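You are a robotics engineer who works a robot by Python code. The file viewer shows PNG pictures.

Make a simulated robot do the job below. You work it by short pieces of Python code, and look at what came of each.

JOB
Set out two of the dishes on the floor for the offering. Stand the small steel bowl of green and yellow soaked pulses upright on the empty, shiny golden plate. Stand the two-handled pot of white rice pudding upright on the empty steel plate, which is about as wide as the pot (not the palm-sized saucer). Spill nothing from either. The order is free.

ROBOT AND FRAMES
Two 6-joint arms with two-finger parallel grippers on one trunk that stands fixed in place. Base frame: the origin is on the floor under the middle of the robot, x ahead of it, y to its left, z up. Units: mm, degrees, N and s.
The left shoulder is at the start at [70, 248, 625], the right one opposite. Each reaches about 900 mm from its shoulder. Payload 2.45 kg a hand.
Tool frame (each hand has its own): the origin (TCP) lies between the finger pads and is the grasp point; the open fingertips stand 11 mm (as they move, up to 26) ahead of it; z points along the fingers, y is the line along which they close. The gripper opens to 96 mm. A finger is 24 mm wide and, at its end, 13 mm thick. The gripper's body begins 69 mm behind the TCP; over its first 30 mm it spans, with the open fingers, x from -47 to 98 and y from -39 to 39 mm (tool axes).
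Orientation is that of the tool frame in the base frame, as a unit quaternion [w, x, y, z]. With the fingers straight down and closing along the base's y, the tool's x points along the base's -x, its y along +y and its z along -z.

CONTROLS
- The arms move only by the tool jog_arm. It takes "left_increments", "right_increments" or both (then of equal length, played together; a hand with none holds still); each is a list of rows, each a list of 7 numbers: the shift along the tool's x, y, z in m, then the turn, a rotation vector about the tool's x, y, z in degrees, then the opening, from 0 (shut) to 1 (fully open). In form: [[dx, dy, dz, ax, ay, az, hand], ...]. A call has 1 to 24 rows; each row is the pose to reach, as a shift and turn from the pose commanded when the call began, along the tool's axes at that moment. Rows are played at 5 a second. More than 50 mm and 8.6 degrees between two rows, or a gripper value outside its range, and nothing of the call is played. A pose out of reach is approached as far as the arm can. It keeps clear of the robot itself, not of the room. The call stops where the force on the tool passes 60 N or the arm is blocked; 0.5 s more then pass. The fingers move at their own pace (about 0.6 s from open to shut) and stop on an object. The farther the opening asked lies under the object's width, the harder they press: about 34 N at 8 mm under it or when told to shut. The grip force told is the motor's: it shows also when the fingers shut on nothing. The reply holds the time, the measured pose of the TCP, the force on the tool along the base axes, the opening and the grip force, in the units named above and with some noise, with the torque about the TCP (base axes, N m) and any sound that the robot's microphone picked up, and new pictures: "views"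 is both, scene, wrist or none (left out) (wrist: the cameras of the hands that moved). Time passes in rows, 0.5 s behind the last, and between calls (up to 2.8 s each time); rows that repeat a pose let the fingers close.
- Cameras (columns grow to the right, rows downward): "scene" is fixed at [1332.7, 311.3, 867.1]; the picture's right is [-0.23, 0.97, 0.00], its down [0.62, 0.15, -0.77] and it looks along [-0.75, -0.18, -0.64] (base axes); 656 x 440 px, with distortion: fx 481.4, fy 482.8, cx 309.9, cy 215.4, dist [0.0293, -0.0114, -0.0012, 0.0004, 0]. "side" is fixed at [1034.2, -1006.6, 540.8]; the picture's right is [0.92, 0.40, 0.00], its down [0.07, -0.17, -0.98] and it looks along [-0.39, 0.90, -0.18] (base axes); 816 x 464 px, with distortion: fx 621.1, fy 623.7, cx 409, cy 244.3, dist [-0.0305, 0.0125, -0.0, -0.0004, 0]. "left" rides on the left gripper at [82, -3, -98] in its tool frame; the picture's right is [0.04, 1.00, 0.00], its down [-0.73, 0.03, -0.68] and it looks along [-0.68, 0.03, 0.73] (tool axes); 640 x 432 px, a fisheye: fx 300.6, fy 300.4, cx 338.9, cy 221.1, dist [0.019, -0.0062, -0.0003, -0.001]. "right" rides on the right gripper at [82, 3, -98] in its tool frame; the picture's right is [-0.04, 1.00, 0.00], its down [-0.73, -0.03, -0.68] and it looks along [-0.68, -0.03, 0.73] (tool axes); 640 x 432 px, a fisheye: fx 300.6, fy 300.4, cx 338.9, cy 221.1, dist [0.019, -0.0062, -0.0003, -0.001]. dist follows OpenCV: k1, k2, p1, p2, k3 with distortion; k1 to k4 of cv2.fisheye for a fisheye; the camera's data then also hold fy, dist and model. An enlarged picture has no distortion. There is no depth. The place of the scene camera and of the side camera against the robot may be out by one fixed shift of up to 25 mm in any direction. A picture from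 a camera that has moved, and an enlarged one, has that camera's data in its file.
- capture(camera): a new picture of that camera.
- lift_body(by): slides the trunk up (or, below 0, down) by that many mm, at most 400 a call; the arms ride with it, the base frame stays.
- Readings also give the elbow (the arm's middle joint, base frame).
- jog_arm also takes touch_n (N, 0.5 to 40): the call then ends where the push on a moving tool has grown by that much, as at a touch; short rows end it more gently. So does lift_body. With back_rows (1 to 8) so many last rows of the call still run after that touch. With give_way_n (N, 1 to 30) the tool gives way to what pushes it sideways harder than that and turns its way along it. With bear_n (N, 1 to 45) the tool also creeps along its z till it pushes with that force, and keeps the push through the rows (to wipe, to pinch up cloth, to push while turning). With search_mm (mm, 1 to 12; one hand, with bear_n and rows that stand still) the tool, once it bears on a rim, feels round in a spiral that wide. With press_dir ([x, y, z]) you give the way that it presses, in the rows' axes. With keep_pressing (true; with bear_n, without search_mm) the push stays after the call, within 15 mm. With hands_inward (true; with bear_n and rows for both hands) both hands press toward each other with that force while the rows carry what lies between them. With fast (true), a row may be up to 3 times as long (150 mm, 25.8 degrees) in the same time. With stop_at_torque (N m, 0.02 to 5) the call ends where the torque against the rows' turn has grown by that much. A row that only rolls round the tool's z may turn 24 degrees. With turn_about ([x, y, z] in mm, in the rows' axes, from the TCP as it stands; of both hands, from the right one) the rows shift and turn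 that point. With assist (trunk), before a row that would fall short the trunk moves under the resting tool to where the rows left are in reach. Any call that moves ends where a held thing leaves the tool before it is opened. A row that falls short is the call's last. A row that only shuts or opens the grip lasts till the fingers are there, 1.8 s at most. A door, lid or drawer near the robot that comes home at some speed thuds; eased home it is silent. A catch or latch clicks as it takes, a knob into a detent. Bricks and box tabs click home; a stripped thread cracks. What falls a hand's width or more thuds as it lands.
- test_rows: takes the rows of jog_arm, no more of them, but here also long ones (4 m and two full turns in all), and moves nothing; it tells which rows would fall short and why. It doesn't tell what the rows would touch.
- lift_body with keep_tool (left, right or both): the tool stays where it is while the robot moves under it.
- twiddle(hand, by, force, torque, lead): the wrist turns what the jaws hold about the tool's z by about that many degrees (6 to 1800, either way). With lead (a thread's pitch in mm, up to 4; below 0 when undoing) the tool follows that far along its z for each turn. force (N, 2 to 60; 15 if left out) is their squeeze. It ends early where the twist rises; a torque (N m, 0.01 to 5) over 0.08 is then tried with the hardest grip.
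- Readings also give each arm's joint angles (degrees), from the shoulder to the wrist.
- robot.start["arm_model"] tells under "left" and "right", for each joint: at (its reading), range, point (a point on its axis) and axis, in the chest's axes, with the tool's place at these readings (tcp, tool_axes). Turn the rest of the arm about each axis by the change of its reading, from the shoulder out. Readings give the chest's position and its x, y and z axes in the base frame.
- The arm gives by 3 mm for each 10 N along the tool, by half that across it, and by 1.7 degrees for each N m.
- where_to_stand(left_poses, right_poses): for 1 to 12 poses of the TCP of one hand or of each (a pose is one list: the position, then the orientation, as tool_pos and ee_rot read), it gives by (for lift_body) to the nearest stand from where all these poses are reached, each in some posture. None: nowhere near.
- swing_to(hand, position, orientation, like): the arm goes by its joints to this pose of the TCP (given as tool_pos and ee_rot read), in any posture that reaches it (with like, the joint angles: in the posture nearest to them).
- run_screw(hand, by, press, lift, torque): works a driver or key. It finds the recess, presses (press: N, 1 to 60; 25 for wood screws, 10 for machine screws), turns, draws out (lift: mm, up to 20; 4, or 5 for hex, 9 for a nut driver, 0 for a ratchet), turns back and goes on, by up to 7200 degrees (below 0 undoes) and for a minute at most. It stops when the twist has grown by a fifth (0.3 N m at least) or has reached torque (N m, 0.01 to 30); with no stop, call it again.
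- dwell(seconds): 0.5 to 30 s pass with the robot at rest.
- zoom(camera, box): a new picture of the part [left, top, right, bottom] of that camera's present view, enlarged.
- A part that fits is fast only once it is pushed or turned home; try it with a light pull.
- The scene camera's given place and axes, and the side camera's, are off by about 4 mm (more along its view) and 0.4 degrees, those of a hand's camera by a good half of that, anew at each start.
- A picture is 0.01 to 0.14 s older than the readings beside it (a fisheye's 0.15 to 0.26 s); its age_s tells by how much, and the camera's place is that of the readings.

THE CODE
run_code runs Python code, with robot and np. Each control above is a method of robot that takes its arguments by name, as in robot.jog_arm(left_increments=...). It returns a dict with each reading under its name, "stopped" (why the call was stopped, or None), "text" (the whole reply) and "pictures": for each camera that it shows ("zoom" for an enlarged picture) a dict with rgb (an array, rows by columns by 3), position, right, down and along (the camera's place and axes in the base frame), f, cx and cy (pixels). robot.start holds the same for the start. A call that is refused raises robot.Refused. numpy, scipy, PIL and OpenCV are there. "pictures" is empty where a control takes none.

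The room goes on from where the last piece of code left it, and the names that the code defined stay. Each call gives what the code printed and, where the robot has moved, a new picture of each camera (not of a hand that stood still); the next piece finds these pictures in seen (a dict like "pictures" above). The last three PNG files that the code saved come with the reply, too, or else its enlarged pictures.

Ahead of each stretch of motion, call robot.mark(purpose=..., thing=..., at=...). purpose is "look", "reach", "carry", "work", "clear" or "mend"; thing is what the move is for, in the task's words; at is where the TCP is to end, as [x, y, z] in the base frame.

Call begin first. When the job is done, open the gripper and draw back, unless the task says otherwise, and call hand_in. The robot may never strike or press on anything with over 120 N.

Request:
begin()

```text
The code runs in /workdir/runs/start0.
time: 0.0
left_tool_pos: [268.0, 380.6, 262.5]
left_ee_rot: [-0.001, 0.0, 1.0, -0.001]
left_force: [0.4, -0.2, -0.3]
left_torque: [-0.03, 0.01, 0.02]
left_gripper_width: 96.2
left_grasp_force: 0.1
left_joint angles: [127.6, 65.3, 0.0, 143.1, 48.9, 47.1, -97.8]
left_elbow: [213.4, 588.8, 696.6]
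right_tool_pos: [679.2, -248.1, 607.2]
right_ee_rot: [-0.001, 0.001, 1.0, -0.001]
right_force: [0.7, 0.1, 0.2]
right_torque: [0.02, -0.01, -0.01]
right_gripper_width: 96.2
right_grasp_force: 0.1
right_joint angles: [132.9, 0.0, 0.0, 56.3, 0.0, -76.4, 0.0]
right_elbow: [367.1, -248.4, 859.0]
trunk travel left (down, up): [-110.0, 730.0]
chest position: [2.0, 0.9, 624.2]
chest axes: [[1.0, 0.0, -0.0035], [0.0, 1.0, -0.0012], [0.0035, 0.0012, 1.0]]
at 0 s; pictures: scene, right, left, side
```

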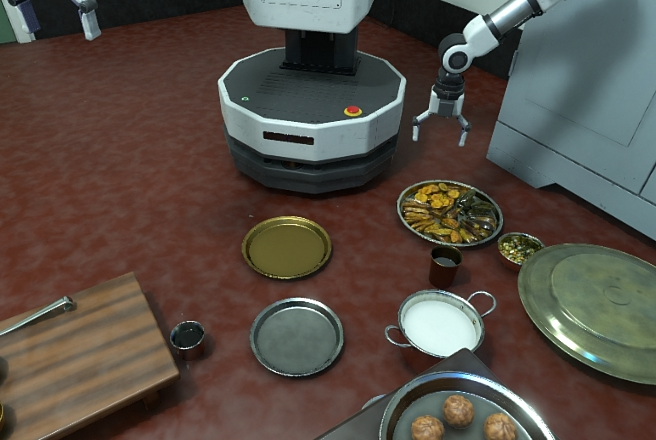

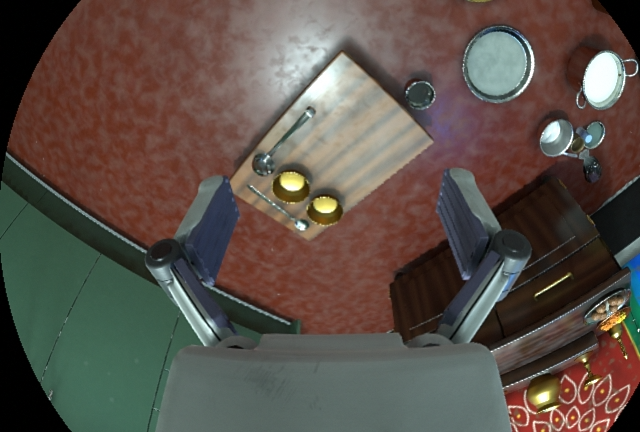

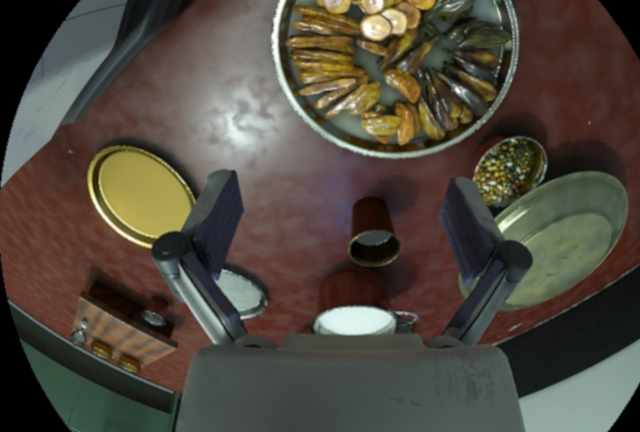

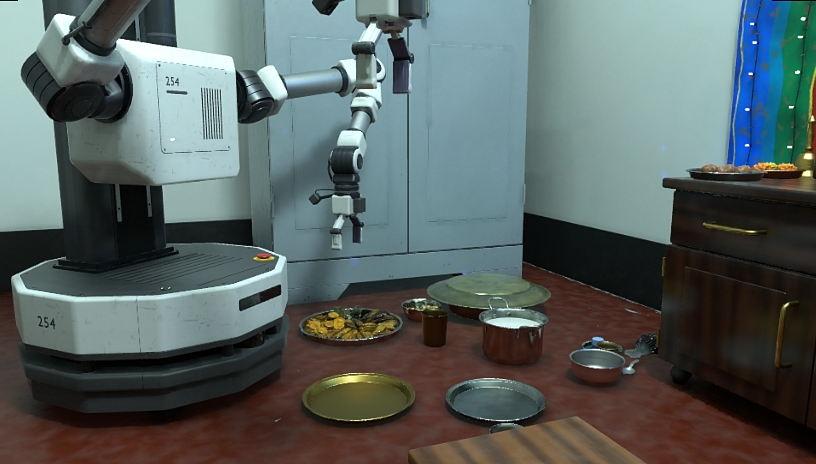

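```python
from PIL import Image
import cv2, json
print(robot.start.keys())
for k,p in robot.start['pictures'].items():
    print(k,{a:(b if a!='rgb' else b.shape) for a,b in p.items()})
print(json.dumps(robot.start['arm_model']))
Z={}
def zoom(cam,box,name):
    r=robot.zoom(camera=cam,box=box)
    p=r['pictures']['zoom']; Z[name]=p
    Image.fromarray(p['rgb']).save(name+'.png')
    print(name,{a:(b if a!='rgb' else b.shape) for a,b in p.items()})
    return p
zoom('scene',[370,260,520,380],'sc_pot')
zoom('side',[455,280,575,380],'sd_pot')
zoom('scene',[470,210,570,290],'sc_bowl')
```

```text
dict_keys(['stopped', 'text', 'time', 'left_tool_pos', 'left_ee_rot', 'left_force', 'left_torque', 'left_gripper_width', 'left_grasp_force', 'left_joint angles', 'left_elbow', 'right_tool_pos', 'right_ee_rot', 'right_force', 'right_torque', 'right_gripper_width', 'right_grasp_force', 'right_joint angles', 'right_elbow', 'trunk travel left (down, up)', 'chest position', 'chest axes', 'pictures', 'arm_model'])
scene {'position': array([1332.7,  311.3,  867.1]), 'right': array([-0.2345,  0.9721,  0.    ]), 'down': array([ 0.6227,  0.1502, -0.7679]), 'along': array([-0.7465, -0.1801, -0.6405]), 'f': 481.4, 'cx': 309.9, 'cy': 215.4, 'fy': 482.8, 'dist': array([ 0.0293, -0.0114, -0.0012,  0.0004,  0.    ]), 'model': 'radial', 'age_s': 0.053, 'rgb': (440, 656, 3)}
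right {'position': array([ 598.1, -245.3,  706.1]), 'right': array([ 0.0407,  0.9992, -0.001 ]), 'down': array([ 0.7353, -0.0293,  0.6771]), 'along': array([ 0.6765, -0.0283, -0.7359]), 'f': 300.6, 'cx': 338.9, 'cy': 221.1, 'fy': 300.4, 'dist': array([ 0.019 , -0.0062, -0.0003, -0.001 ]), 'model': 'fisheye', 'age_s': 0.176, 'rgb': (432, 640, 3)}
left {'position': array([186.9, 377.1, 361. ]), 'right': array([-0.0396,  0.9992, -0.0022]), 'down': array([0.7342, 0.0305, 0.6782]), 'along': array([ 0.6778,  0.0252, -0.7348]), 'f': 300.6, 'cx': 338.9, 'cy': 221.1, 'fy': 300.4, 'dist': array([ 0.019 , -0.0062, -0.0003, -0.001 ]), 'model': 'fisheye', 'age_s': 0.183, 'rgb': (432, 640, 3)}
side {'position': array([ 1034.2, -1006.6,   540.8]), 'right': array([0.9174, 0.398 , 0.    ]), 'down': array([ 0.0716, -0.165 , -0.9837]), 'along': array([-0.3915,  0.9024, -0.1799]), 'f': 621.1, 'cx': 409.0, 'cy': 244.3, 'fy': 623.7, 'dist': array([-0.0305,  0.0125, -0.    , -0.0004,  0.    ]), 'model': 'radial', 'age_s': 0.088, 'rgb': (464, 816, 3)}
{"left": {"at": [127.61, 65.26, 0.0, 143.06, 48.93, 47.11, -97.83], "range": [[-66.0, 170.0], [-23.0, 147.0], [0.0, 0.0], [2.0, 144.0], [-164.0, 164.0], [-115.0, 115.0], [-172.0, 172.0]], "point": [[67.8, 175.1, 0.7], [67.8, 247.5, 0.8], [105.1, 349.8, 29.8], [211.1, 588.7, 73.2], [242.8, 533.4, -9.4], [264.8, 379.9, -153.5], [265.2, 380.0, -208.5]], "axis": [[0.0, -1.0, -0.0012], [-0.613, -0.001, 0.7901], [0.0, 0.0, 0.0], [-0.7175, 0.4193, -0.5562], [-0.1041, 0.7251, 0.6808], [0.9906, 0.1365, 0.0061], [-0.006, -0.0011, 1.0]], "slides": [false, false, false, false, false, false, false], "tcp": [266.1, 380.2, -360.1], "tool_axes": [[-1.0, -0.0002, -0.006], [-0.0002, 1.0, 0.0011], [0.006, 0.0011, -1.0]]}, "right": {"at": [132.86, 0.02, 0.0, 56.28, -0.01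, -76.44, 0.0], "range": [[-66.0, 170.0], [-23.0, 147.0], [0.0, 0.0], [2.0, 144.0], [-164.0, 164.0], [-115.0, 115.0], [-172.0, 172.0]], "point": [[67.8, -176.7, 0.3], [67.8, -249.0, 0.2], [150.2, -249.1, 77.1], [363.6, -249.5, 234.1], [467.6, -249.5, 241.5], [673.6, -249.5, 193.1], [674.0, -249.4, 138.1]], "axis": [[0.0, -1.0, -0.0012], [0.6827, 0.0009, -0.7307], [0.0, 0.0, 0.0], [0.0003, 1.0, 0.0015], [0.9735, 0.0, -0.2287], [-0.0003, -1.0, -0.0013], [0.0059, 0.0013, -1.0]], "slides": [false, false, false, false, false, false, false], "tcp": [674.9, -249.2, -13.5], "tool_axes": [[-1.0, 0.0002, -0.0059], [0.0002, 1.0, 0.0013], [0.0059, 0.0013, -1.0]]}}
sc_pot {'position': array([1332.7,  311.3,  867.1]), 'right': array([-0.2345,  0.9721,  0.    ]), 'down': array([ 0.6227,  0.1502, -0.7679]), 'along': array([-0.7465, -0.1801, -0.6405]), 'f': 1789.3, 'cx': -171.7, 'cy': -164.9, 'age_s': 0.053, 'rgb': (444, 656, 3)}
sd_pot {'position': array([ 1034.2, -1006.6,   540.8]), 'right': array([0.9174, 0.398 , 0.    ]), 'down': array([ 0.0716, -0.165 , -0.9837]), 'along': array([-0.3915,  0.9024, -0.1799]), 'f': 2850.3, 'cx': -80.2, 'cy': -163.5, 'age_s': 0.088, 'rgb': (459, 816, 3)}
sc_bowl {'position': array([1332.7,  311.3,  867.1]), 'right': array([-0.2345,  0.9721,  0.    ]), 'down': array([ 0.6227,  0.1502, -0.7679]), 'along': array([-0.7465, -0.1801, -0.6405]), 'f': 2685.8, 'cx': -836.7, 'cy': 29.6, 'age_s': 0.053, 'rgb': (444, 656, 3)}
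at 0 s; pictures: sc_pot.png, sd_pot.png, sc_bowl.png
```

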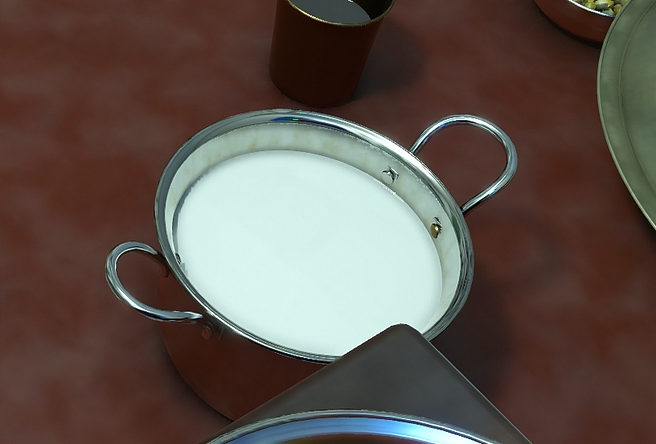

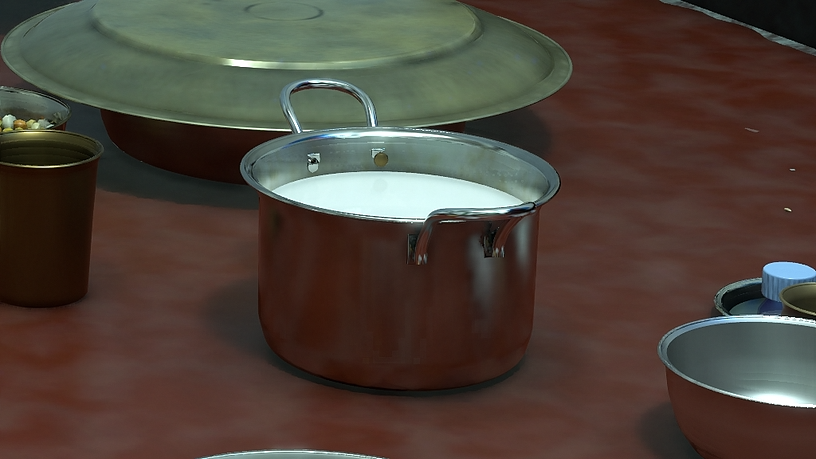

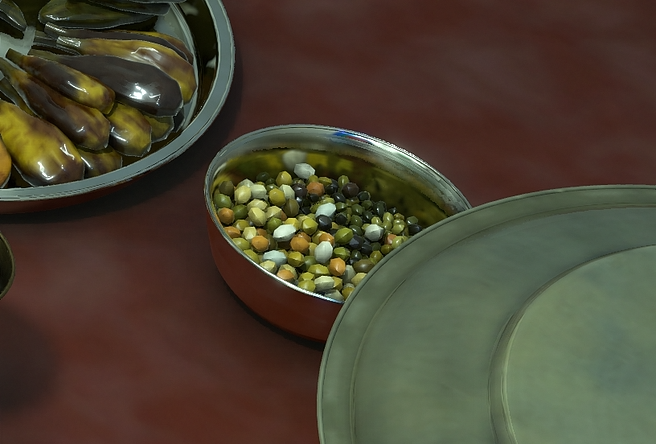

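```python
zoom('side',[385,275,485,345],'sd_bowl')
zoom('left',[450,110,580,230],'l_bowl')
zoom('side',[290,350,560,440],'sd_plates')
```

```text
sd_bowl {'position': array([ 1034.2, -1006.6,   540.8]), 'right': array([0.9174, 0.398 , 0.    ]), 'down': array([ 0.0716, -0.165 , -0.9837]), 'along': array([-0.3915,  0.9024, -0.1799]), 'f': 4078.4, 'cx': 236.8, 'cy': -200.7, 'age_s': 0.088, 'rgb': (459, 816, 3)}
l_bowl {'position': array([186.9, 377.1, 361. ]), 'right': array([-0.0396,  0.9992, -0.0022]), 'down': array([0.7342, 0.0305, 0.6782]), 'along': array([ 0.6778,  0.0252, -0.7348]), 'f': 915.9, 'cx': -354.1, 'cy': 531.8, 'age_s': 0.183, 'rgb': (640, 640, 3)}
sd_plates {'position': array([ 1034.2, -1006.6,   540.8]), 'right': array([0.9174, 0.398 , 0.    ]), 'down': array([ 0.0716, -0.165 , -0.9837]), 'along': array([-0.3915,  0.9024, -0.1799]), 'f': 1868.7, 'cx': 359.2, 'cy': -223.6, 'age_s': 0.088, 'rgb': (459, 816, 3)}
at 0 s; pictures: sd_bowl.png, l_bowl.png, sd_plates.png
```

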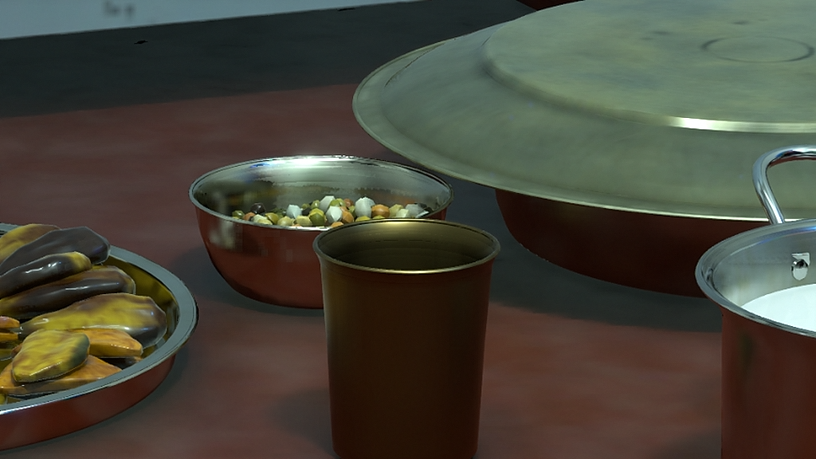

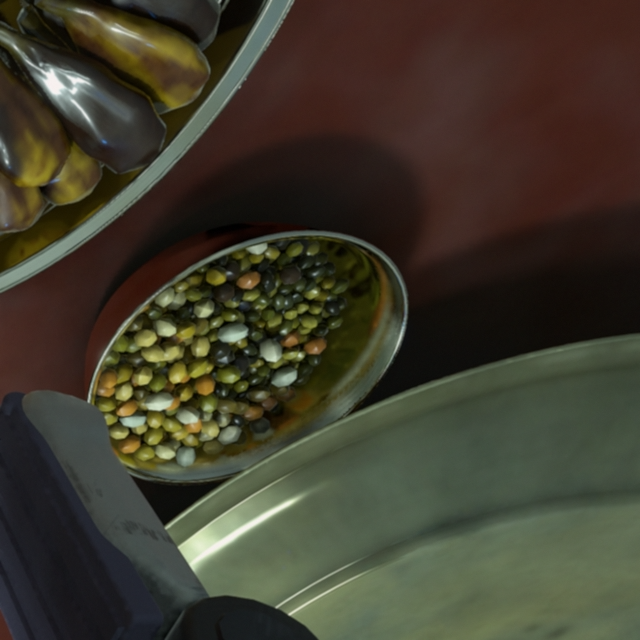

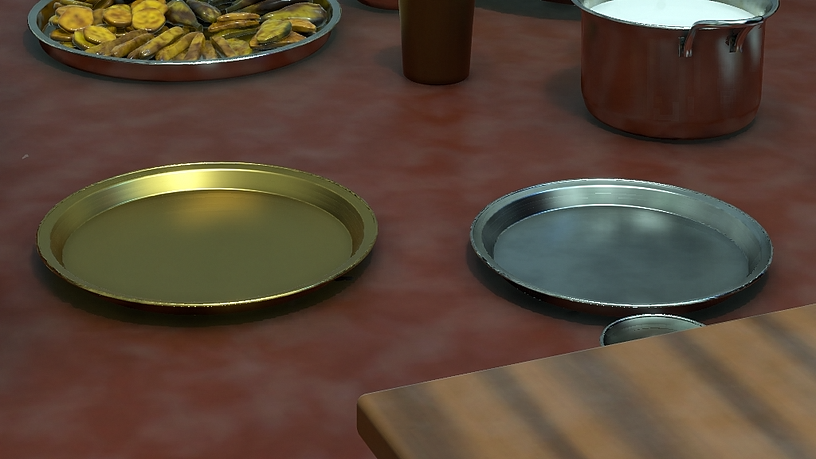

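```python
zoom('scene',[220,205,370,385],'sc_plates')
zoom('right',[530,30,640,190],'r_pot')
zoom('left',[280,180,440,345],'l_pot')
```

```text
sc_plates {'position': array([1332.7,  311.3,  867.1]), 'right': array([-0.2345,  0.9721,  0.    ]), 'down': array([ 0.6227,  0.1502, -0.7679]), 'along': array([-0.7465, -0.1801, -0.6405]), 'f': 1192.5, 'cx': 364.8, 'cy': 25.7, 'age_s': 0.053, 'rgb': (444, 656, 3)}
r_pot {'position': array([ 598.1, -245.3,  706.1]), 'right': array([ 0.0407,  0.9992, -0.001 ]), 'down': array([ 0.7353, -0.0293,  0.6771]), 'along': array([ 0.6765, -0.0283, -0.7359]), 'f': 316.1, 'cx': -38.0, 'cy': 677.7, 'age_s': 0.176, 'rgb': (640, 640, 3)}
l_pot {'position': array([186.9, 377.1, 361. ]), 'right': array([-0.0396,  0.9992, -0.0022]), 'down': array([0.7342, 0.0305, 0.6782]), 'along': array([ 0.6778,  0.0252, -0.7348]), 'f': 1073.0, 'cx': 234.0, 'cy': 153.2, 'age_s': 0.183, 'rgb': (640, 640, 3)}
at 0 s; pictures: sc_plates.png, r_pot.png, l_pot.png
```

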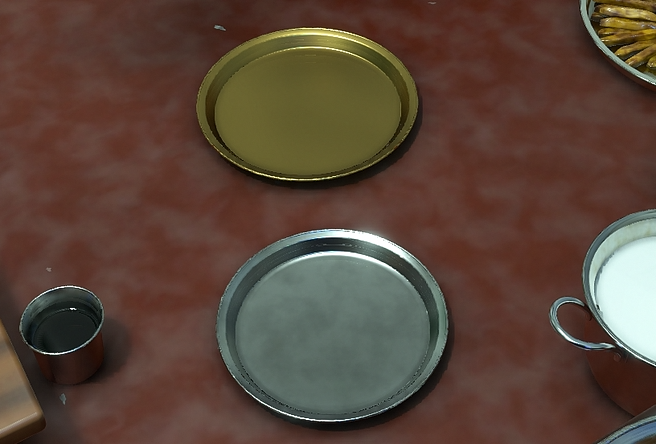

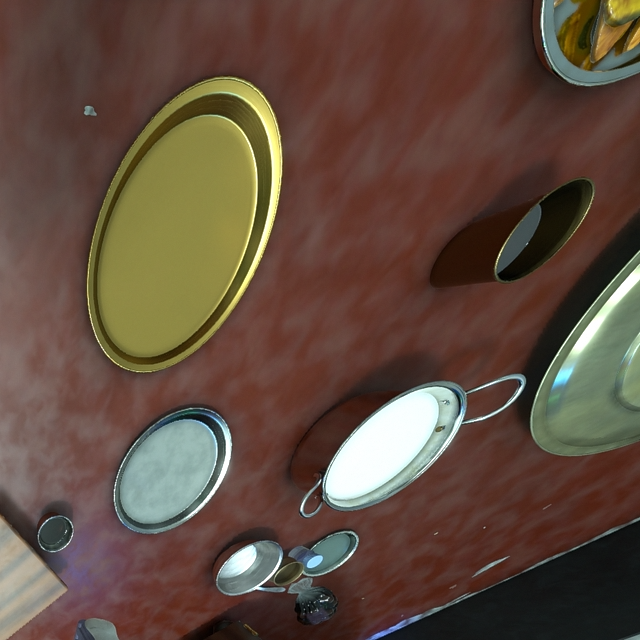

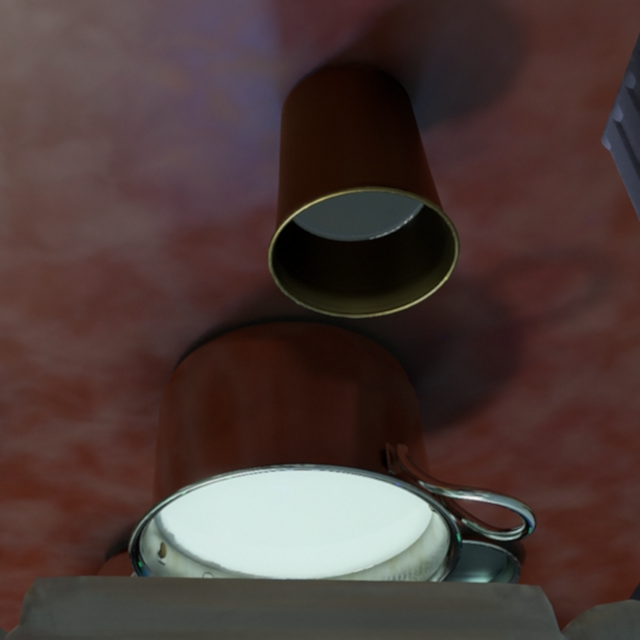

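```python
from scipy.optimize import least_squares
from scipy.spatial.transform import Rotation as Rot
P0=robot.start['pictures']
def ray(p,uv):
    uv=np.atleast_2d(np.array(uv,float))
    fy=p.get('fy',p['f'])
    K=np.array([[p['f'],0,p['cx']],[0,fy,p['cy']],[0,0,1]])
    if 'dist' in p and p.get('model')=='fisheye':
        n=cv2.fisheye.undistortPoints(uv.reshape(-1,1,2),K,np.array(p['dist'],float)).reshape(-1,2)
    elif 'dist' in p:
        n=cv2.undistortPoints(uv.reshape(-1,1,2),K,np.array(p['dist'],float)).reshape(-1,2)
    else:
        n=np.c_[(uv[:,0]-p['cx'])/p['f'],(uv[:,1]-p['cy'])/fy]
    d=n[:,:1]*p['right']+n[:,1:]*p['down']+p['along']
    return d/np.linalg.norm(d,axis=1,keepdims=True)
def proj(p,X,sh=np.zeros(3)):
    X=np.atleast_2d(np.array(X,float))-(p['position']+sh)
    c=np.c_[X@p['right'],X@p['down'],X@p['along']]
    fy=p.get('fy',p['f'])
    K=np.array([[p['f'],0,p['cx']],[0,fy,p['cy']],[0,0,1]])
    if 'dist' in p and p.get('model')=='fisheye':
        r=np.hypot(c[:,0],c[:,1]); th=np.arctan2(r,c[:,2]); k=p['dist']
        td=th*(1+k[0]*th**2+k[1]*th**4+k[2]*th**6+k[3]*th**8)
        return np.c_[p['f']*td*c[:,0]/r+p['cx'],fy*td*c[:,1]/r+p['cy']]
    elif 'dist' in p:
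        return cv2.projectPoints(c.reshape(-1,1,3),np.zeros(3),np.zeros(3),K,np.array(p['dist'],float))[0].reshape(-1,2)
    return np.c_[p['f']*c[:,0]/c[:,2]+p['cx'],fy*c[:,1]/c[:,2]+p['cy']]
def onz(p,uv,z,sh=np.zeros(3)):
    d=ray(p,uv); o=p['position']+sh
    t=(z-o[2])/d[:,2]
    return o+d*t[:,None]
obs={
'pot':{'sc_pot':[(155,205),(170,160),(210,126),(283,109),(350,122),(410,153),(455,200),(474,260),(460,310),(330,362),(270,349),(210,316),(170,265)],
       'sd_pot':[(240,170),(270,141),(380,127),(480,139),(540,160),(561,184),(540,205),(400,222),(330,215),(270,198)],
       'r_pot':[(322,495),(335,452),(370,413),(410,388),(445,381),(467,400),(455,437),(410,484),(370,506),(340,511)],
       'l_pot':[(128,550),(150,510),(200,480),(290,464),(380,474),(440,502),(463,540)]},
'bowl':{'sc_bowl':[(205,190),(220,152),(260,129),(305,124),(360,133),(420,159),(460,192),(330,303),(280,281),(230,242)],
       'sd_bowl':[(189,192),(220,169),(310,155),(400,165),(440,179),(453,195),(440,213),(300,232),(240,222),(200,208)],
       'l_bowl':[(88,400),(110,340),(170,282),(240,243),(310,230),(370,245),(405,285),(408,320),(390,370),(350,412),(190,483),(130,474)]},
'gold':{'sc_plates':[(196,105),(215,62),(260,35),(310,27),(370,40),(405,67),(419,105),(405,145),(360,174),(305,182),(250,172),(210,142)],
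       'sd_plates':[(37,240),(70,195),(140,170),(220,162),(300,173),(360,198),(378,230),(350,270),(280,297),(190,307),(110,297),(55,272)],
       'r_pot':[(222,76),(265,95),(283,150),(272,230),(235,305),(180,361),(140,373),(100,345),(87,280),(100,205),(140,130),(180,92)]},
'steel':{'sc_plates':[(216,325),(232,277),(275,241),(335,229),(390,243),(433,280),(449,330),(435,378),(390,413),(335,423),(275,408),(232,372)],
       'sd_plates':[(470,233),(495,201),(550,183),(610,179),(690,189),(750,215),(774,252),(750,284),(700,302),(640,308),(560,297),(495,270)],
       'r_pot':[(197,405),(225,418),(233,445),(220,485),(185,522),(145,534),(120,520),(113,492),(128,450),(162,416)]},
'cup':{'sd_bowl':[(313,245),(350,225),(410,219),(470,227),(500,246),(470,266),(410,273),(345,265)],
       'l_pot':[(268,260),(290,215),(360,187),(430,205),(460,250),(435,293),(360,318),(295,300)],
       'r_pot':[(495,275),(510,235),(545,196),(585,178),(594,192),(575,235),(540,268),(505,283)]}
}
init={'pot':[690,380,110,85],'bowl':[420,590,45,50],'gold':[470,50,15,100],'steel':[700,130,15,90],'cup':[500,410,90,33]}
names=list(obs)
def camsh(n,x,mode):
    if n.startswith('sc'): return x[0:3]
    if n.startswith('sd'): return x[0:3] if mode==0 else x[3:6]
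    return np.zeros(3)
def circ_res(p,uv,c,sh):
    X=onz(p,uv,c[2],sh)
    v=X[:,:2]-c[:2]; a=np.arctan2(v[:,1],v[:,0])
    Y=np.c_[c[0]+c[3]*np.cos(a),c[1]+c[3]*np.sin(a),np.full(len(a),c[2])]
    T=np.c_[-np.sin(a),np.cos(a),0*a]
    d=ray(p,uv); n=np.cross(d,T); n/=np.linalg.norm(n,axis=1,keepdims=True)
    return np.sum((X-Y)*n,axis=1)
def res(x,mode):
    out=[]
    for i,k in enumerate(names):
        c=x[6+4*i:10+4*i]
        for n,uv in obs[k].items():
            out+=list(circ_res(Z[n],uv,c,camsh(n,x,mode)))
    out+=list(x[:6]*0.01)
    if mode==1: out+=list((x[:3]-x[3:6])*0.1)
    return np.array(out)
for mode in (0,1):
    x0=np.r_[np.zeros(6),np.concatenate([init[k] for k in names])]
    s=least_squares(res,x0,args=(mode,))
    print(mode,s.x[:6].round(1),np.sqrt(np.mean(s.fun**2)))
    for i,k in enumerate(names): print(k,s.x[6+4*i:10+4*i].round(1))
```

```text
0 [10.8  2.8  2.8 -0.  -0.   0. ] 1.2380538003965393
pot [701.7 425.   98.3  83.6]
bowl [381.  623.4  43.7  59.4]
gold [478.1  44.2  15.8 115.7]
steel [738.5 139.5  15.9 101. ]
cup [494.  437.4  83.6  36.8]
1 [16.6  4.1  8.  16.  -9.3  6.2] 1.0587265232647143
pot [702.7 426.4  97.5  84.1]
bowl [380.7 624.7  43.3  59.4]
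gold [477.4  43.9  13.9 116.4]
steel [739.4 139.9  13.8 101.7]
cup [494.2 437.5  83.3  36.9]
at 0 s; pictures: none, as the robot has not moved
```

```python
SH={'sc':s.x[0:3].copy(),'sd':s.x[3:6].copy()}
print('wardrobe',onz(P0['scene'],[(487,158),(535,188),(656,238)],0,SH['sc']).round())
print('wardrobe side',onz(P0['side'],[(290,304),(335,301),(522,277)],0,SH['sd']).round())
print('cabinet foot',onz(P0['side'],[(680,384),(790,432)],0,SH['sd']).round())
print('base',onz(P0['scene'],[(300,195),(360,186),(245,180)],0,SH['sc']).round())
zoom('scene',[455,280,510,325],'sc_hL')
zoom('scene',[375,315,430,360],'sc_hR')
zoom('side',[475,290,555,345],'sd_h')
```

```text
wardrobe [[-93. 567.   0.]
 [ 45. 701.   0.]
 [206. 984.   0.]]
wardrobe side [[ -68.  601.    0.]
 [  46.  690.    0.]
 [ 529. 1267.    0.]]
cabinet foot [[1088.  400.    0.]
 [1279.  238.    0.]]
base [[ 244.   18.    0.]
 [ 157.  185.    0.]
 [ 210. -167.    0.]]
sc_hL {'position': array([1332.7,  311.3,  867.1]), 'right': array([-0.2345,  0.9721,  0.    ]), 'down': array([ 0.6227,  0.1502, -0.7679]), 'along': array([-0.7465, -0.1801, -0.6405]), 'f': 4772.6, 'cx': -1375.0, 'cy': -636.8, 'age_s': 0.053, 'rgb': (444, 656, 3)}
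sc_hR {'position': array([1332.7,  311.3,  867.1]), 'right': array([-0.2345,  0.9721,  0.    ]), 'down': array([ 0.6227,  0.1502, -0.7679]), 'along': array([-0.7465, -0.1801, -0.6405]), 'f': 4763.6, 'cx': -585.6, 'cy': -980.6, 'age_s': 0.053, 'rgb': (444, 656, 3)}
sd_h {'position': array([ 1034.2, -1006.6,   540.8]), 'right': array([0.9174, 0.398 , 0.    ]), 'down': array([ 0.0716, -0.165 , -0.9837]), 'along': array([-0.3915,  0.9024, -0.1799]), 'f': 5182.1, 'cx': -478.3, 'cy': -379.9, 'age_s': 0.088, 'rgb': (459, 816, 3)}
at 0 s; pictures: sc_hL.png, sc_hR.png, sd_h.png
```

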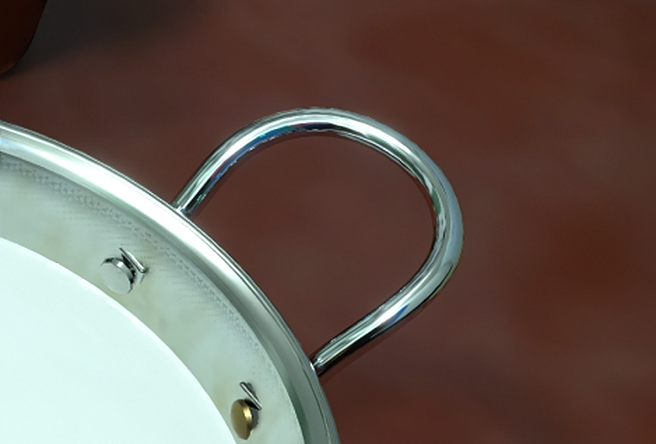

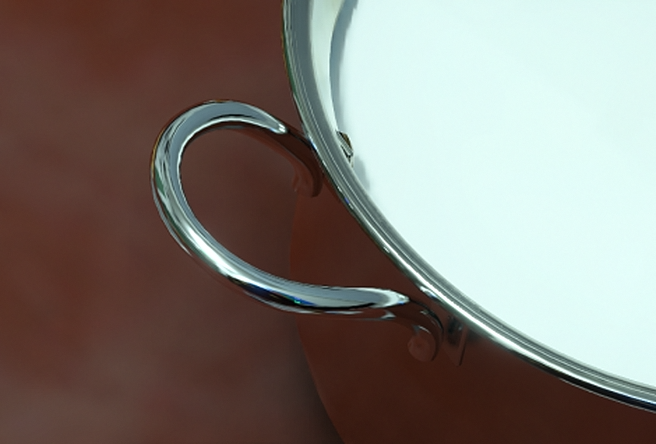

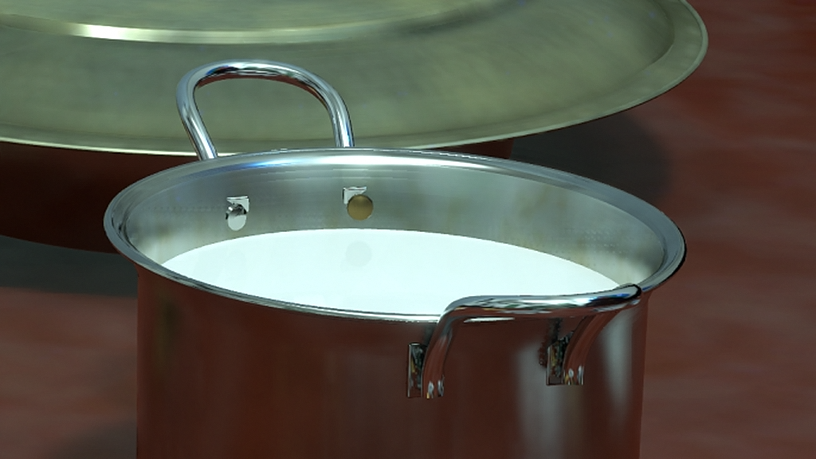

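```python
from scipy.interpolate import CubicSpline
C={k:s.x[6+4*i:10+4*i].copy() for i,k in enumerate(names)}
def shof(n): return SH['sc'] if n.startswith('sc') else SH['sd'] if n.startswith('sd') else np.zeros(3)
hobs=[('sc_hL',1,[(183,208),(210,173),(245,140),(285,123),(325,120),(370,132),(410,158),(440,195),(449,235),(436,275),(400,308),(360,335),(322,362)]),
('sc_hR',-1,[(300,150),(270,125),(225,113),(190,122),(168,150),(166,185),(183,225),(215,260),(260,288),(310,299),(360,302),(400,305),(425,325)]),
('sd_h',1,[(208,155),(195,125),(185,95),(198,76),(240,68),(285,72),(320,88),(339,112),(345,143)]),
('sd_h',-1,[(433,375),(440,340),(452,313),(480,306),(530,306),(580,304),(620,297),(605,312),(583,338),(573,365)]),
('l_pot',1,[(403,462),(425,485),(460,492),(500,500),(525,512),(528,528),(510,536),(480,528),(460,517)]),
('r_pot',1,[(470,391),(495,380),(515,376),(524,383),(515,397),(495,413),(470,421)]),
('r_pot',-1,[(322,480),(308,494),(301,508),(306,516),(318,511)])]
def hcurve(h,side,c,ang,n=300):
    cp=np.r_[h[:12].reshape(4,3),[[h[12],0,h[13]]]]
    cp=np.r_[cp,cp[-2::-1]*[1,-1,1]]
    q=CubicSpline(np.arange(9),cp)(np.linspace(0,8,n))
    u=side*np.array([np.cos(ang),np.sin(ang)]); t=np.array([-u[1],u[0]])
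    return np.c_[c[:2]+q[:,:1]*u+q[:,1:2]*t,q[:,2]]
def raycurve(o,d,Q):
    V=Q-o
    out=[]
    for di in d:
        W=V-np.outer(V@di,di)
        A=W[:-1];B=W[1:]-A
        tt=np.clip(-np.sum(A*B,1)/(np.sum(B*B,1)+1e-12),0,1)
        out.append(np.min(np.linalg.norm(A+B*tt[:,None],axis=1)))
    return out
h0=np.array([78,20,80, 92,22,98, 108,26,108, 122,18,113, 127,114.])
def hres(x):
    out=[]
    for n,sd,uv in hobs:
        Q=hcurve(x[:14],sd,x[15:17],x[14])
        out+=raycurve(Z[n]['position']+shof(n),ray(Z[n],uv),Q)
    return np.r_[out,(x[:14]-h0)*0.05,(x[15:17]-C['pot'][:2])*1.0]
sh_=least_squares(hres,np.r_[h0,np.radians(125),C['pot'][:2]])
H=sh_.x[:14]; ANG=sh_.x[14]
print(H[:12].reshape(4,3).round(1),H[12:].round(1),np.degrees(ANG),sh_.x[15:],np.sqrt(np.mean(sh_.fun**2)))
print(hcurve(H,1,np.zeros(2),0,25).round(1)[:13])
def fitc(o,c0):
    f=lambda c:np.concatenate([circ_res(Z[n] if n in Z else P0[{'sc':'scene','sd':'side','l':'left','r':'right'}[n]],uv,c,shof(n)) for n,uv in o.items()])
    r=least_squares(f,np.array(c0,float)); return r.x.round(1),np.sqrt(np.mean(r.fun**2)).round(2)
print('lid',fitc({'sc_bowl':[(318,410),(335,325),(390,255),(470,208),(560,188),(650,185)],'sd_pot':[(1,50),(60,97),(160,119),(270,130),(480,118),(550,95),(572,68),(540,32)],'l_bowl':[(170,522),(240,472),(350,413),(480,365),(630,336)]},[570,700,60,170]))
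print('platter',fitc({'sc_bowl':[(222,5),(235,60),(215,125),(150,177),(60,198),(5,202)],'sd_plates':[(27,20),(70,50),(180,66),(280,50),(341,12)],'l_bowl':[(293,5),(240,95),(150,195),(5,292)]},[300,430,20,130]))
print('pudding',fitc({'sd_h':[(163,264),(230,238),(340,228),(450,235),(550,257),(618,285)],'sc_pot':[(178,225),(200,178),(270,150),(340,162),(400,197),(435,245),(442,290)],'l_pot':[(156,515),(200,552),(290,572),(390,555),(432,515)]},[702,426,75,73]))
print('steel floor',fitc({'sc_plates':[(236,330),(255,285),(295,258),(335,251),(385,264),(420,298),(429,335),(410,385),(260,388)],'sd_plates':[(493,250),(530,217),(610,205),(690,218),(740,245),(748,265)]},[739,140,3,85]))
print('gold floor',fitc({'sc_plates':[(215,110),(235,70),(270,52),(310,46),(360,56),(392,82),(401,112)],'sd_plates':[(62,255),(100,213),(160,193),(220,188),(290,198),(340,220),(353,245)]},[478,44,3,100]))
# pot body width from the side view
p=Z['sd_pot']; o=p['position']+SH['sd']
for uv in [(259,220),(259,300),(540,230),(532,330)]:
    d=ray(p,uv)[0]; v=C['pot'][:2]-o[:2]; dh=d[:2]/np.linalg.norm(d[:2]); tt=(v@dh)/np.linalg.norm(d[:2])
    print('pot side',uv,(dh[0]*v[1]-dh[1]*v[0]).round(1),(o+d*tt)[2].round(1))
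p=Z['sd_bowl']
for uv in [(189,192),(195,210),(199,230),(207,252),(218,272),(235,288),(453,195),(446,215)]:
    d=ray(p,uv)[0]; v=C['bowl'][:2]-o[:2]; dh=d[:2]/np.linalg.norm(d[:2]); tt=(v@dh)/np.linalg.norm(d[:2])
    print('bowl side',uv,(dh[0]*v[1]-dh[1]*v[0]).round(1),(o+d*tt)[2].round(1))
zoom('side',[340,0,440,100],'sd_rg')
zoom('scene',[400,70,490,155],'sc_lg')
zoom('side',[295,165,395,260],'sd_lg')
```

```text
[[ 76.5  21.4  79.8]
 [ 88.7  23.3 100. ]
 [104.8  23.9 109.6]
 [117.8  15.5 113.4]] [123.4 114. ] 127.8439007352195 [702.85013769 426.28971556] 0.5775415607092486
[[ 76.5  21.4  79.8]
 [ 79.6  21.6  88.1]
 [ 83.8  22.3  94.7]
 [ 88.7  23.3 100. ]
 [ 94.   24.2 104.1]
 [ 99.5  24.5 107.2]
 [104.8  23.9 109.6]
 [109.7  22.2 111.4]
 [114.1  19.4 112.6]
 [117.8  15.5 113.4]
 [120.8  10.9 113.8]
 [122.7   5.6 114. ]
 [123.4   0.  114. ]]
lid (array([534.8, 786.8,  59.8, 189.4]), np.float64(0.51))
platter (array([241.3, 447.6,  20.8, 145.4]), np.float64(1.36))
pudding (array([701.3, 428.2,  75.7,  71.4]), np.float64(0.87))
steel floor (array([740.6, 139.6,   1.5,  85.3]), np.float64(0.76))
gold floor (array([477.7,  42.7,   2.1,  98.9]), np.float64(0.91))
pot side (259, 220) -73.4 68.4
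pot side (259, 300) -72.4 23.4
pot side (540, 230) 74.5 71.2
pot side (532, 330) 72.5 15.5
bowl side (189, 192) -60.3 43.8
bowl side (195, 210) -57.6 35.4
bowl side (199, 230) -55.8 26.0
bowl side (207, 252) -52.3 15.7
bowl side (218, 272) -47.3 6.3
bowl side (235, 288) -39.6 -1.3
bowl side (453, 195) 58.3 43.1
bowl side (446, 215) 55.2 33.7
sd_rg {'position': array([ 1034.2, -1006.6,   540.8]), 'right': array([0.9174, 0.398 , 0.    ]), 'down': array([ 0.0716, -0.165 , -0.9837]), 'along': array([-0.3915,  0.9024, -0.1799]), 'f': 2835.8, 'cx': 495.0, 'cy': 1115.9, 'age_s': 0.088, 'rgb': (459, 816, 3)}
sc_lg {'position': array([1332.7,  311.3,  867.1]), 'right': array([-0.2345,  0.9721,  0.    ]), 'down': array([ 0.6227,  0.1502, -0.7679]), 'along': array([-0.7465, -0.1801, -0.6405]), 'f': 2529.7, 'cx': -378.7, 'cy': 758.0, 'age_s': 0.053, 'rgb': (444, 656, 3)}
sd_lg {'position': array([ 1034.2, -1006.6,   540.8]), 'right': array([0.9174, 0.398 , 0.    ]), 'down': array([ 0.0716, -0.165 , -0.9837]), 'along': array([-0.3915,  0.9024, -0.1799]), 'f': 3010.0, 'cx': 718.4, 'cy': 383.0, 'age_s': 0.088, 'rgb': (459, 816, 3)}
at 0 s; pictures: sd_rg.png, sc_lg.png, sd_lg.png
```

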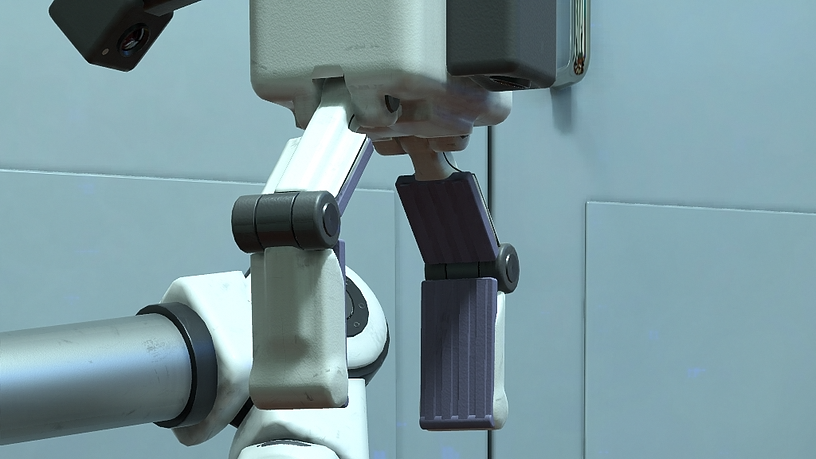

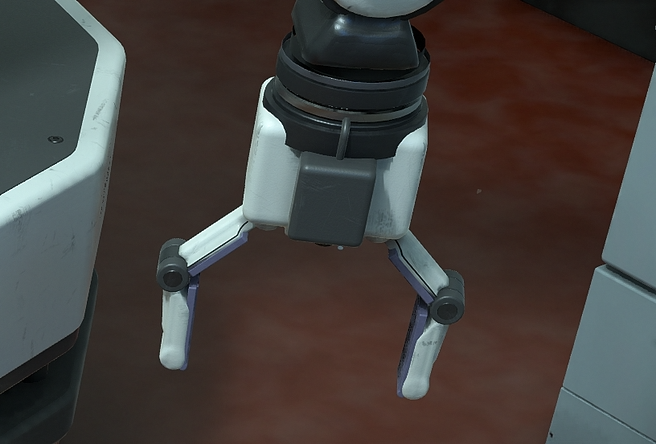

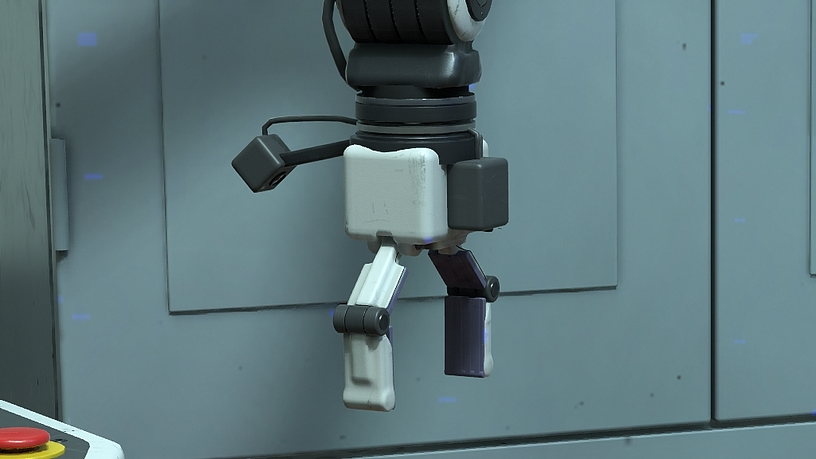

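```python
from scipy.spatial.transform import Slerp
from scipy.interpolate import PchipInterpolator
AM=robot.start['arm_model']
def q2R(q): return Rot.from_quat([q[1],q[2],q[3],q[0]]).as_matrix()
def R2q(R):
    q=Rot.from_matrix(R).as_quat(); return [q[3],q[0],q[1],q[2]]
def rv(ax,deg): 
    ax=np.array(ax,float); return Rot.from_rotvec(ax/np.linalg.norm(ax)*np.radians(deg)).as_matrix()
def fk(hand,q,chest):
    m=AM[hand]; R=np.eye(3); t=np.zeros(3); pts=[]
    for i in range(7):
        p=np.array(m['point'][i]); a=np.array(m['axis'][i]); pts.append(R@p+t+chest)
        if np.linalg.norm(a)<.5: continue
        Ri=rv(a,q[i]-m['at'][i]); t=t+R@(p-Ri@p); R=R@Ri
    return R@np.array(m['tcp'])+t+chest, R@np.array(m['tool_axes']).T, np.array(pts)
def ik(hand,p,R,q0,chest):
    idx=[0,1,3,4,5,6]; rg=np.array(AM[hand]['range'])[idx]
    def f(x):
        q=np.zeros(7); q[idx]=x; a,b,_=fk(hand,q,chest)
        return np.r_[a-p,200*Rot.from_matrix(b@R.T).as_rotvec()]
    r=least_squares(f,np.clip(np.array(q0,float)[idx],rg[:,0]+.01,rg[:,1]-.01),bounds=(rg[:,0],rg[:,1]))
    q=np.zeros(7); q[idx]=r.x
    return q,np.linalg.norm(r.fun),fk(hand,q,chest)[2]
def Rdown(yang):
    a=np.radians(yang); y=np.array([np.cos(a),np.sin(a),0]); z=np.array([0,0,-1.]); return np.c_[np.cross(y,z),y,z]
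def dirv(a): return np.array([np.cos(np.radians(a)),np.sin(np.radians(a)),0])
def lean(R,towards,deg):
    # fingers point towards the given horizontal direction by deg
    return rv(np.cross([0,0,-1.],towards),deg)@R
CMD={h:[np.array(robot.start[h+'_tool_pos'],float),q2R(robot.start[h+'_ee_rot']),1.0] for h in('left','right')}
LAST=robot.start
def rows(hand,poses):
    p0,R0,_=CMD[hand]
    return [[*map(float,R0.T@(p-p0)/1000),*map(float,np.degrees(Rot.from_matrix(R0.T@R).as_rotvec())),float(np.clip(g,0,1))] for p,R,g in poses]
def ease(n,ramp=0.3):
    t=np.linspace(0,1,2001); v=np.minimum(1,np.minimum(t,1-t)/ramp); v=0.5-0.5*np.cos(np.pi*v)
    c=np.cumsum(v); c=(c-c[0])/(c[-1]-c[0]); return np.interp(np.arange(1,n+1)/n,t,c)
def path(hand,pts,R1=None,g1=None,n=12,ramp=0.3,start=None,rot=(0,1),gr=(0,1)):
    p0,R0,g0=start or CMD[hand]
    R1=R0 if R1 is None else R1; g1=g0 if g1 is None else g1
    W=np.array([p0]+[np.array(p,float) for p in pts]); d=np.r_[0,np.cumsum(np.linalg.norm(np.diff(W,axis=0),axis=1)+1e-6)]
    f=PchipInterpolator(d/d[-1],W); sl=Slerp([0,1],Rot.from_matrix([R0,R1]))
    w=lambda u,a:float(np.clip((u-a[0])/(a[1]-a[0]),0,1))
    return [(f(u),sl(w(u,rot)).as_matrix(),g0+(g1-g0)*w(u,gr)) for u in ease(n,ramp)]
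def steps(hand,poses):
    Q=[CMD[hand]]+list(poses)
    return round(max(np.linalg.norm(a[0]-b[0]) for a,b in zip(Q,Q[1:])),1),round(max(np.degrees(Rot.from_matrix(a[1].T@b[1]).magnitude()) for a,b in zip(Q,Q[1:])),1)
def go(left=None,right=None,**kw):
    global LAST
    a={}
    if left: a['left_increments']=rows('left',left)
    if right: a['right_increments']=rows('right',right)
    r=robot.jog_arm(**a,**kw); LAST=r
    for h,P in(('left',left),('right',right)):
        if P:
            if r['stopped']: CMD[h]=[np.array(r[h+'_tool_pos'],float),q2R(r[h+'_ee_rot']),P[-1][2]]
            else: CMD[h]=list(P[-1])
            print(h,'err',(np.array(r[h+'_tool_pos'])-P[-1][0]).round(1),np.degrees(Rot.from_matrix(q2R(r[h+'_ee_rot'])@P[-1][1].T).as_rotvec()).round(1))
    print(r['text']); return r
def check(hand,poses,chest,q0=None,every=3):
    q=np.array(LAST[hand+'_joint angles'] if q0 is None else q0,float)
    for i,(p,R,g) in enumerate(poses):
        q,e,pts=ik(hand,p,R,q,np.array(chest,float))
        if i%every==0 or i==len(poses)-1 or e>1: print(i,p.round(),q.round(),round(e,1),'elbow',pts[3].round(),'wardrobe',round((pts[3][:2]-[45,701])@[.747,-.664]))
    return q
YB=20; TB=13
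Rb=lean(Rdown(YB),dirv(YB),TB)
cb=np.array([381,624.5,0])
tipb=cb-55.3*dirv(YB)+[0,0,30]
gb=tipb-25*Rb[:,2]
preb=gb-70*Rb[:,2]
print(gb,preb)
P1=path('left',[preb+[0,0,110]],Rb,0.28,n=14)
print(steps('left',P1))
q=check('left',P1,[2,1,624])
q=check('left',[(preb,Rb,0),(gb,Rb,0),(gb+[54,-85,6],Rb,0),(gb+[40,-200,110],Rb,0),(gb+[70,-400,110],Rb,0),(gb+[97,-580,30],Rb,0),(gb+[97,-580,0],Rb,0)],[2,1,514],q,1)
Rh=Rdown(37.8)
q=check('left',[(np.array([450,100,150.]),Rb,0),(np.array([550,300,200.]),Rh,0),(np.array([640,507,190.]),Rh,0),(np.array([640,507,115.]),Rh,0),(np.array([610,405,115.]),Rdown(12),0),(np.array([719,240,115.]),Rdown(12),0),(np.array([704,236,115.]),Rdown(20),0)],[2,1,514],q,1)
print(robot.test_rows(left_increments=rows('left',P1))['text'])
```

```text
[323.75037693 603.66284128  54.35925162] [308.95343772 598.27719585 122.56515615]
(np.float64(22.8), np.float64(7.3))
0 [268. 382. 262.] [127.  65.   0. 143.  49.  46. -98.] 0.0 elbow [216. 588. 698.] wardrobe 203
3 [276. 423. 257.] [ 141.   90.    0.  138.   56.   67. -137.] 3.7 elbow [ 94. 624. 606.] wardrobe 87
4 [280. 445. 254.] [ 141.   90.    0.  136.   56.   67. -146.] 11.7 elbow [ 94. 624. 606.] wardrobe 87
5 [284. 467. 251.] [ 141.   90.    0.  133.   56.   66. -155.] 19.5 elbow [ 94. 624. 606.] wardrobe 87
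6 [288. 490. 248.] [ 141.   90.    0.  130.   56.   66. -165.] 27.0 elbow [ 94. 624. 606.] wardrobe 87
7 [293. 512. 244.] [ 139.   88.    0.  126.   55.   63. -172.] 34.3 elbow [100. 624. 613.] wardrobe 92
8 [297. 534. 241.] [ 134.   83.    0.  124.   51.   57. -172.] 43.7 elbow [124. 622. 634.] wardrobe 112
9 [301. 556. 238.] [ 129.   79.    0.  122.   45.   52. -172.] 54.7 elbow [143. 618. 645.] wardrobe 128
10 [305. 577. 236.] [ 125.   77.    0.  119.   39.   49. -172.] 65.1 elbow [156. 615. 648.] wardrobe 140
11 [308. 591. 234.] [ 122.   76.    0.  117.   35.   46. -172.] 72.1 elbow [162. 613. 647.] wardrobe 146
12 [309. 597. 233.] [ 121.   76.    0.  116.   33.   44. -172.] 75.1 elbow [164. 613. 646.] wardrobe 147
13 [309. 598. 233.] [ 121.   76.    0.  116.   32.   44. -172.] 75.6 elbow [164. 613. 646.] wardrobe 148
0 [309. 598. 123.] [ 121.   76.    0.  116.   32.   44. -172.] 75.6 elbow [164. 613. 536.] wardrobe 148
1 [324. 604.  54.] [ 112.   75.    0.  104.   28.   21. -172.] 25.6 elbow [173. 611. 524.] wardrobe 156
2 [378. 519.  60.] [ 112.   59.    0.  111.   29.   22. -157.] 0.0 elbow [260. 571. 558.] wardrobe 247
3 [364. 404. 164.] [ 127.   53.    0.  136.   38.   39. -152.] 0.0 elbow [270. 546. 631.] wardrobe 271
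4 [394. 204. 164.] [121. -20.   0. 135.  -5.  27. -47.] 0.0 elbow [389. 118. 668.] wardrobe 644
5 [421.  24.  84.] [105. -23.   0. 110. -47.  23.  -3.] 94.3 elbow [411. 102. 578.] wardrobe 672
6 [421.  24.  54.] [101. -23.   0. 106. -39.  22. -10.] 88.7 elbow [415. 102. 549.] wardrobe 675
0 [450. 100. 150.] [119. -23.   0. 118. -47.  17.  -2.] 48.3 elbow [388. 101. 654.] wardrobe 654
1 [550. 300. 200.] [121.   8.   0.  99. -11. -22. -49.] 0.0 elbow [403. 302. 683.] wardrobe 532
2 [640. 507. 190.] [106.  27.   0.  56.  -9. -49. -72.] 0.0 elbow [401. 417. 578.] wardrobe 455
3 [640. 507. 115.] [ 94.  25.   0.  47.  -3. -47. -75.] 0.0 elbow [412. 408. 511.] wardrobe 469
4 [610. 405. 115.] [104.  18.   0.  72.  -8. -32. -89.] 0.0 elbow [424. 365. 570.] wardrobe 506
5 [719. 240. 115.] [ 88.  -1.   0.  32.   0. -56. -77.] 0.0 elbow [444. 244. 472.] wardrobe 602
6 [704. 236. 115.] [ 92.  -1.   0.  43.   0. -50. -69.] 0.0 elbow [446. 241. 499.] wardrobe 605
left hand would fall short: row 4, 5, 6, 7, 8, 9, 10, 11, 12, 13, 14 (row 4: the arm can't take that pose from this posture; short by 12.0 mm and 3.0 degrees; the last pose is in reach with the trunk moved by 100.0 mm; with assist the robot looks for a place from which the rows are in reach)
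at 0 s; pictures: scene, side
```

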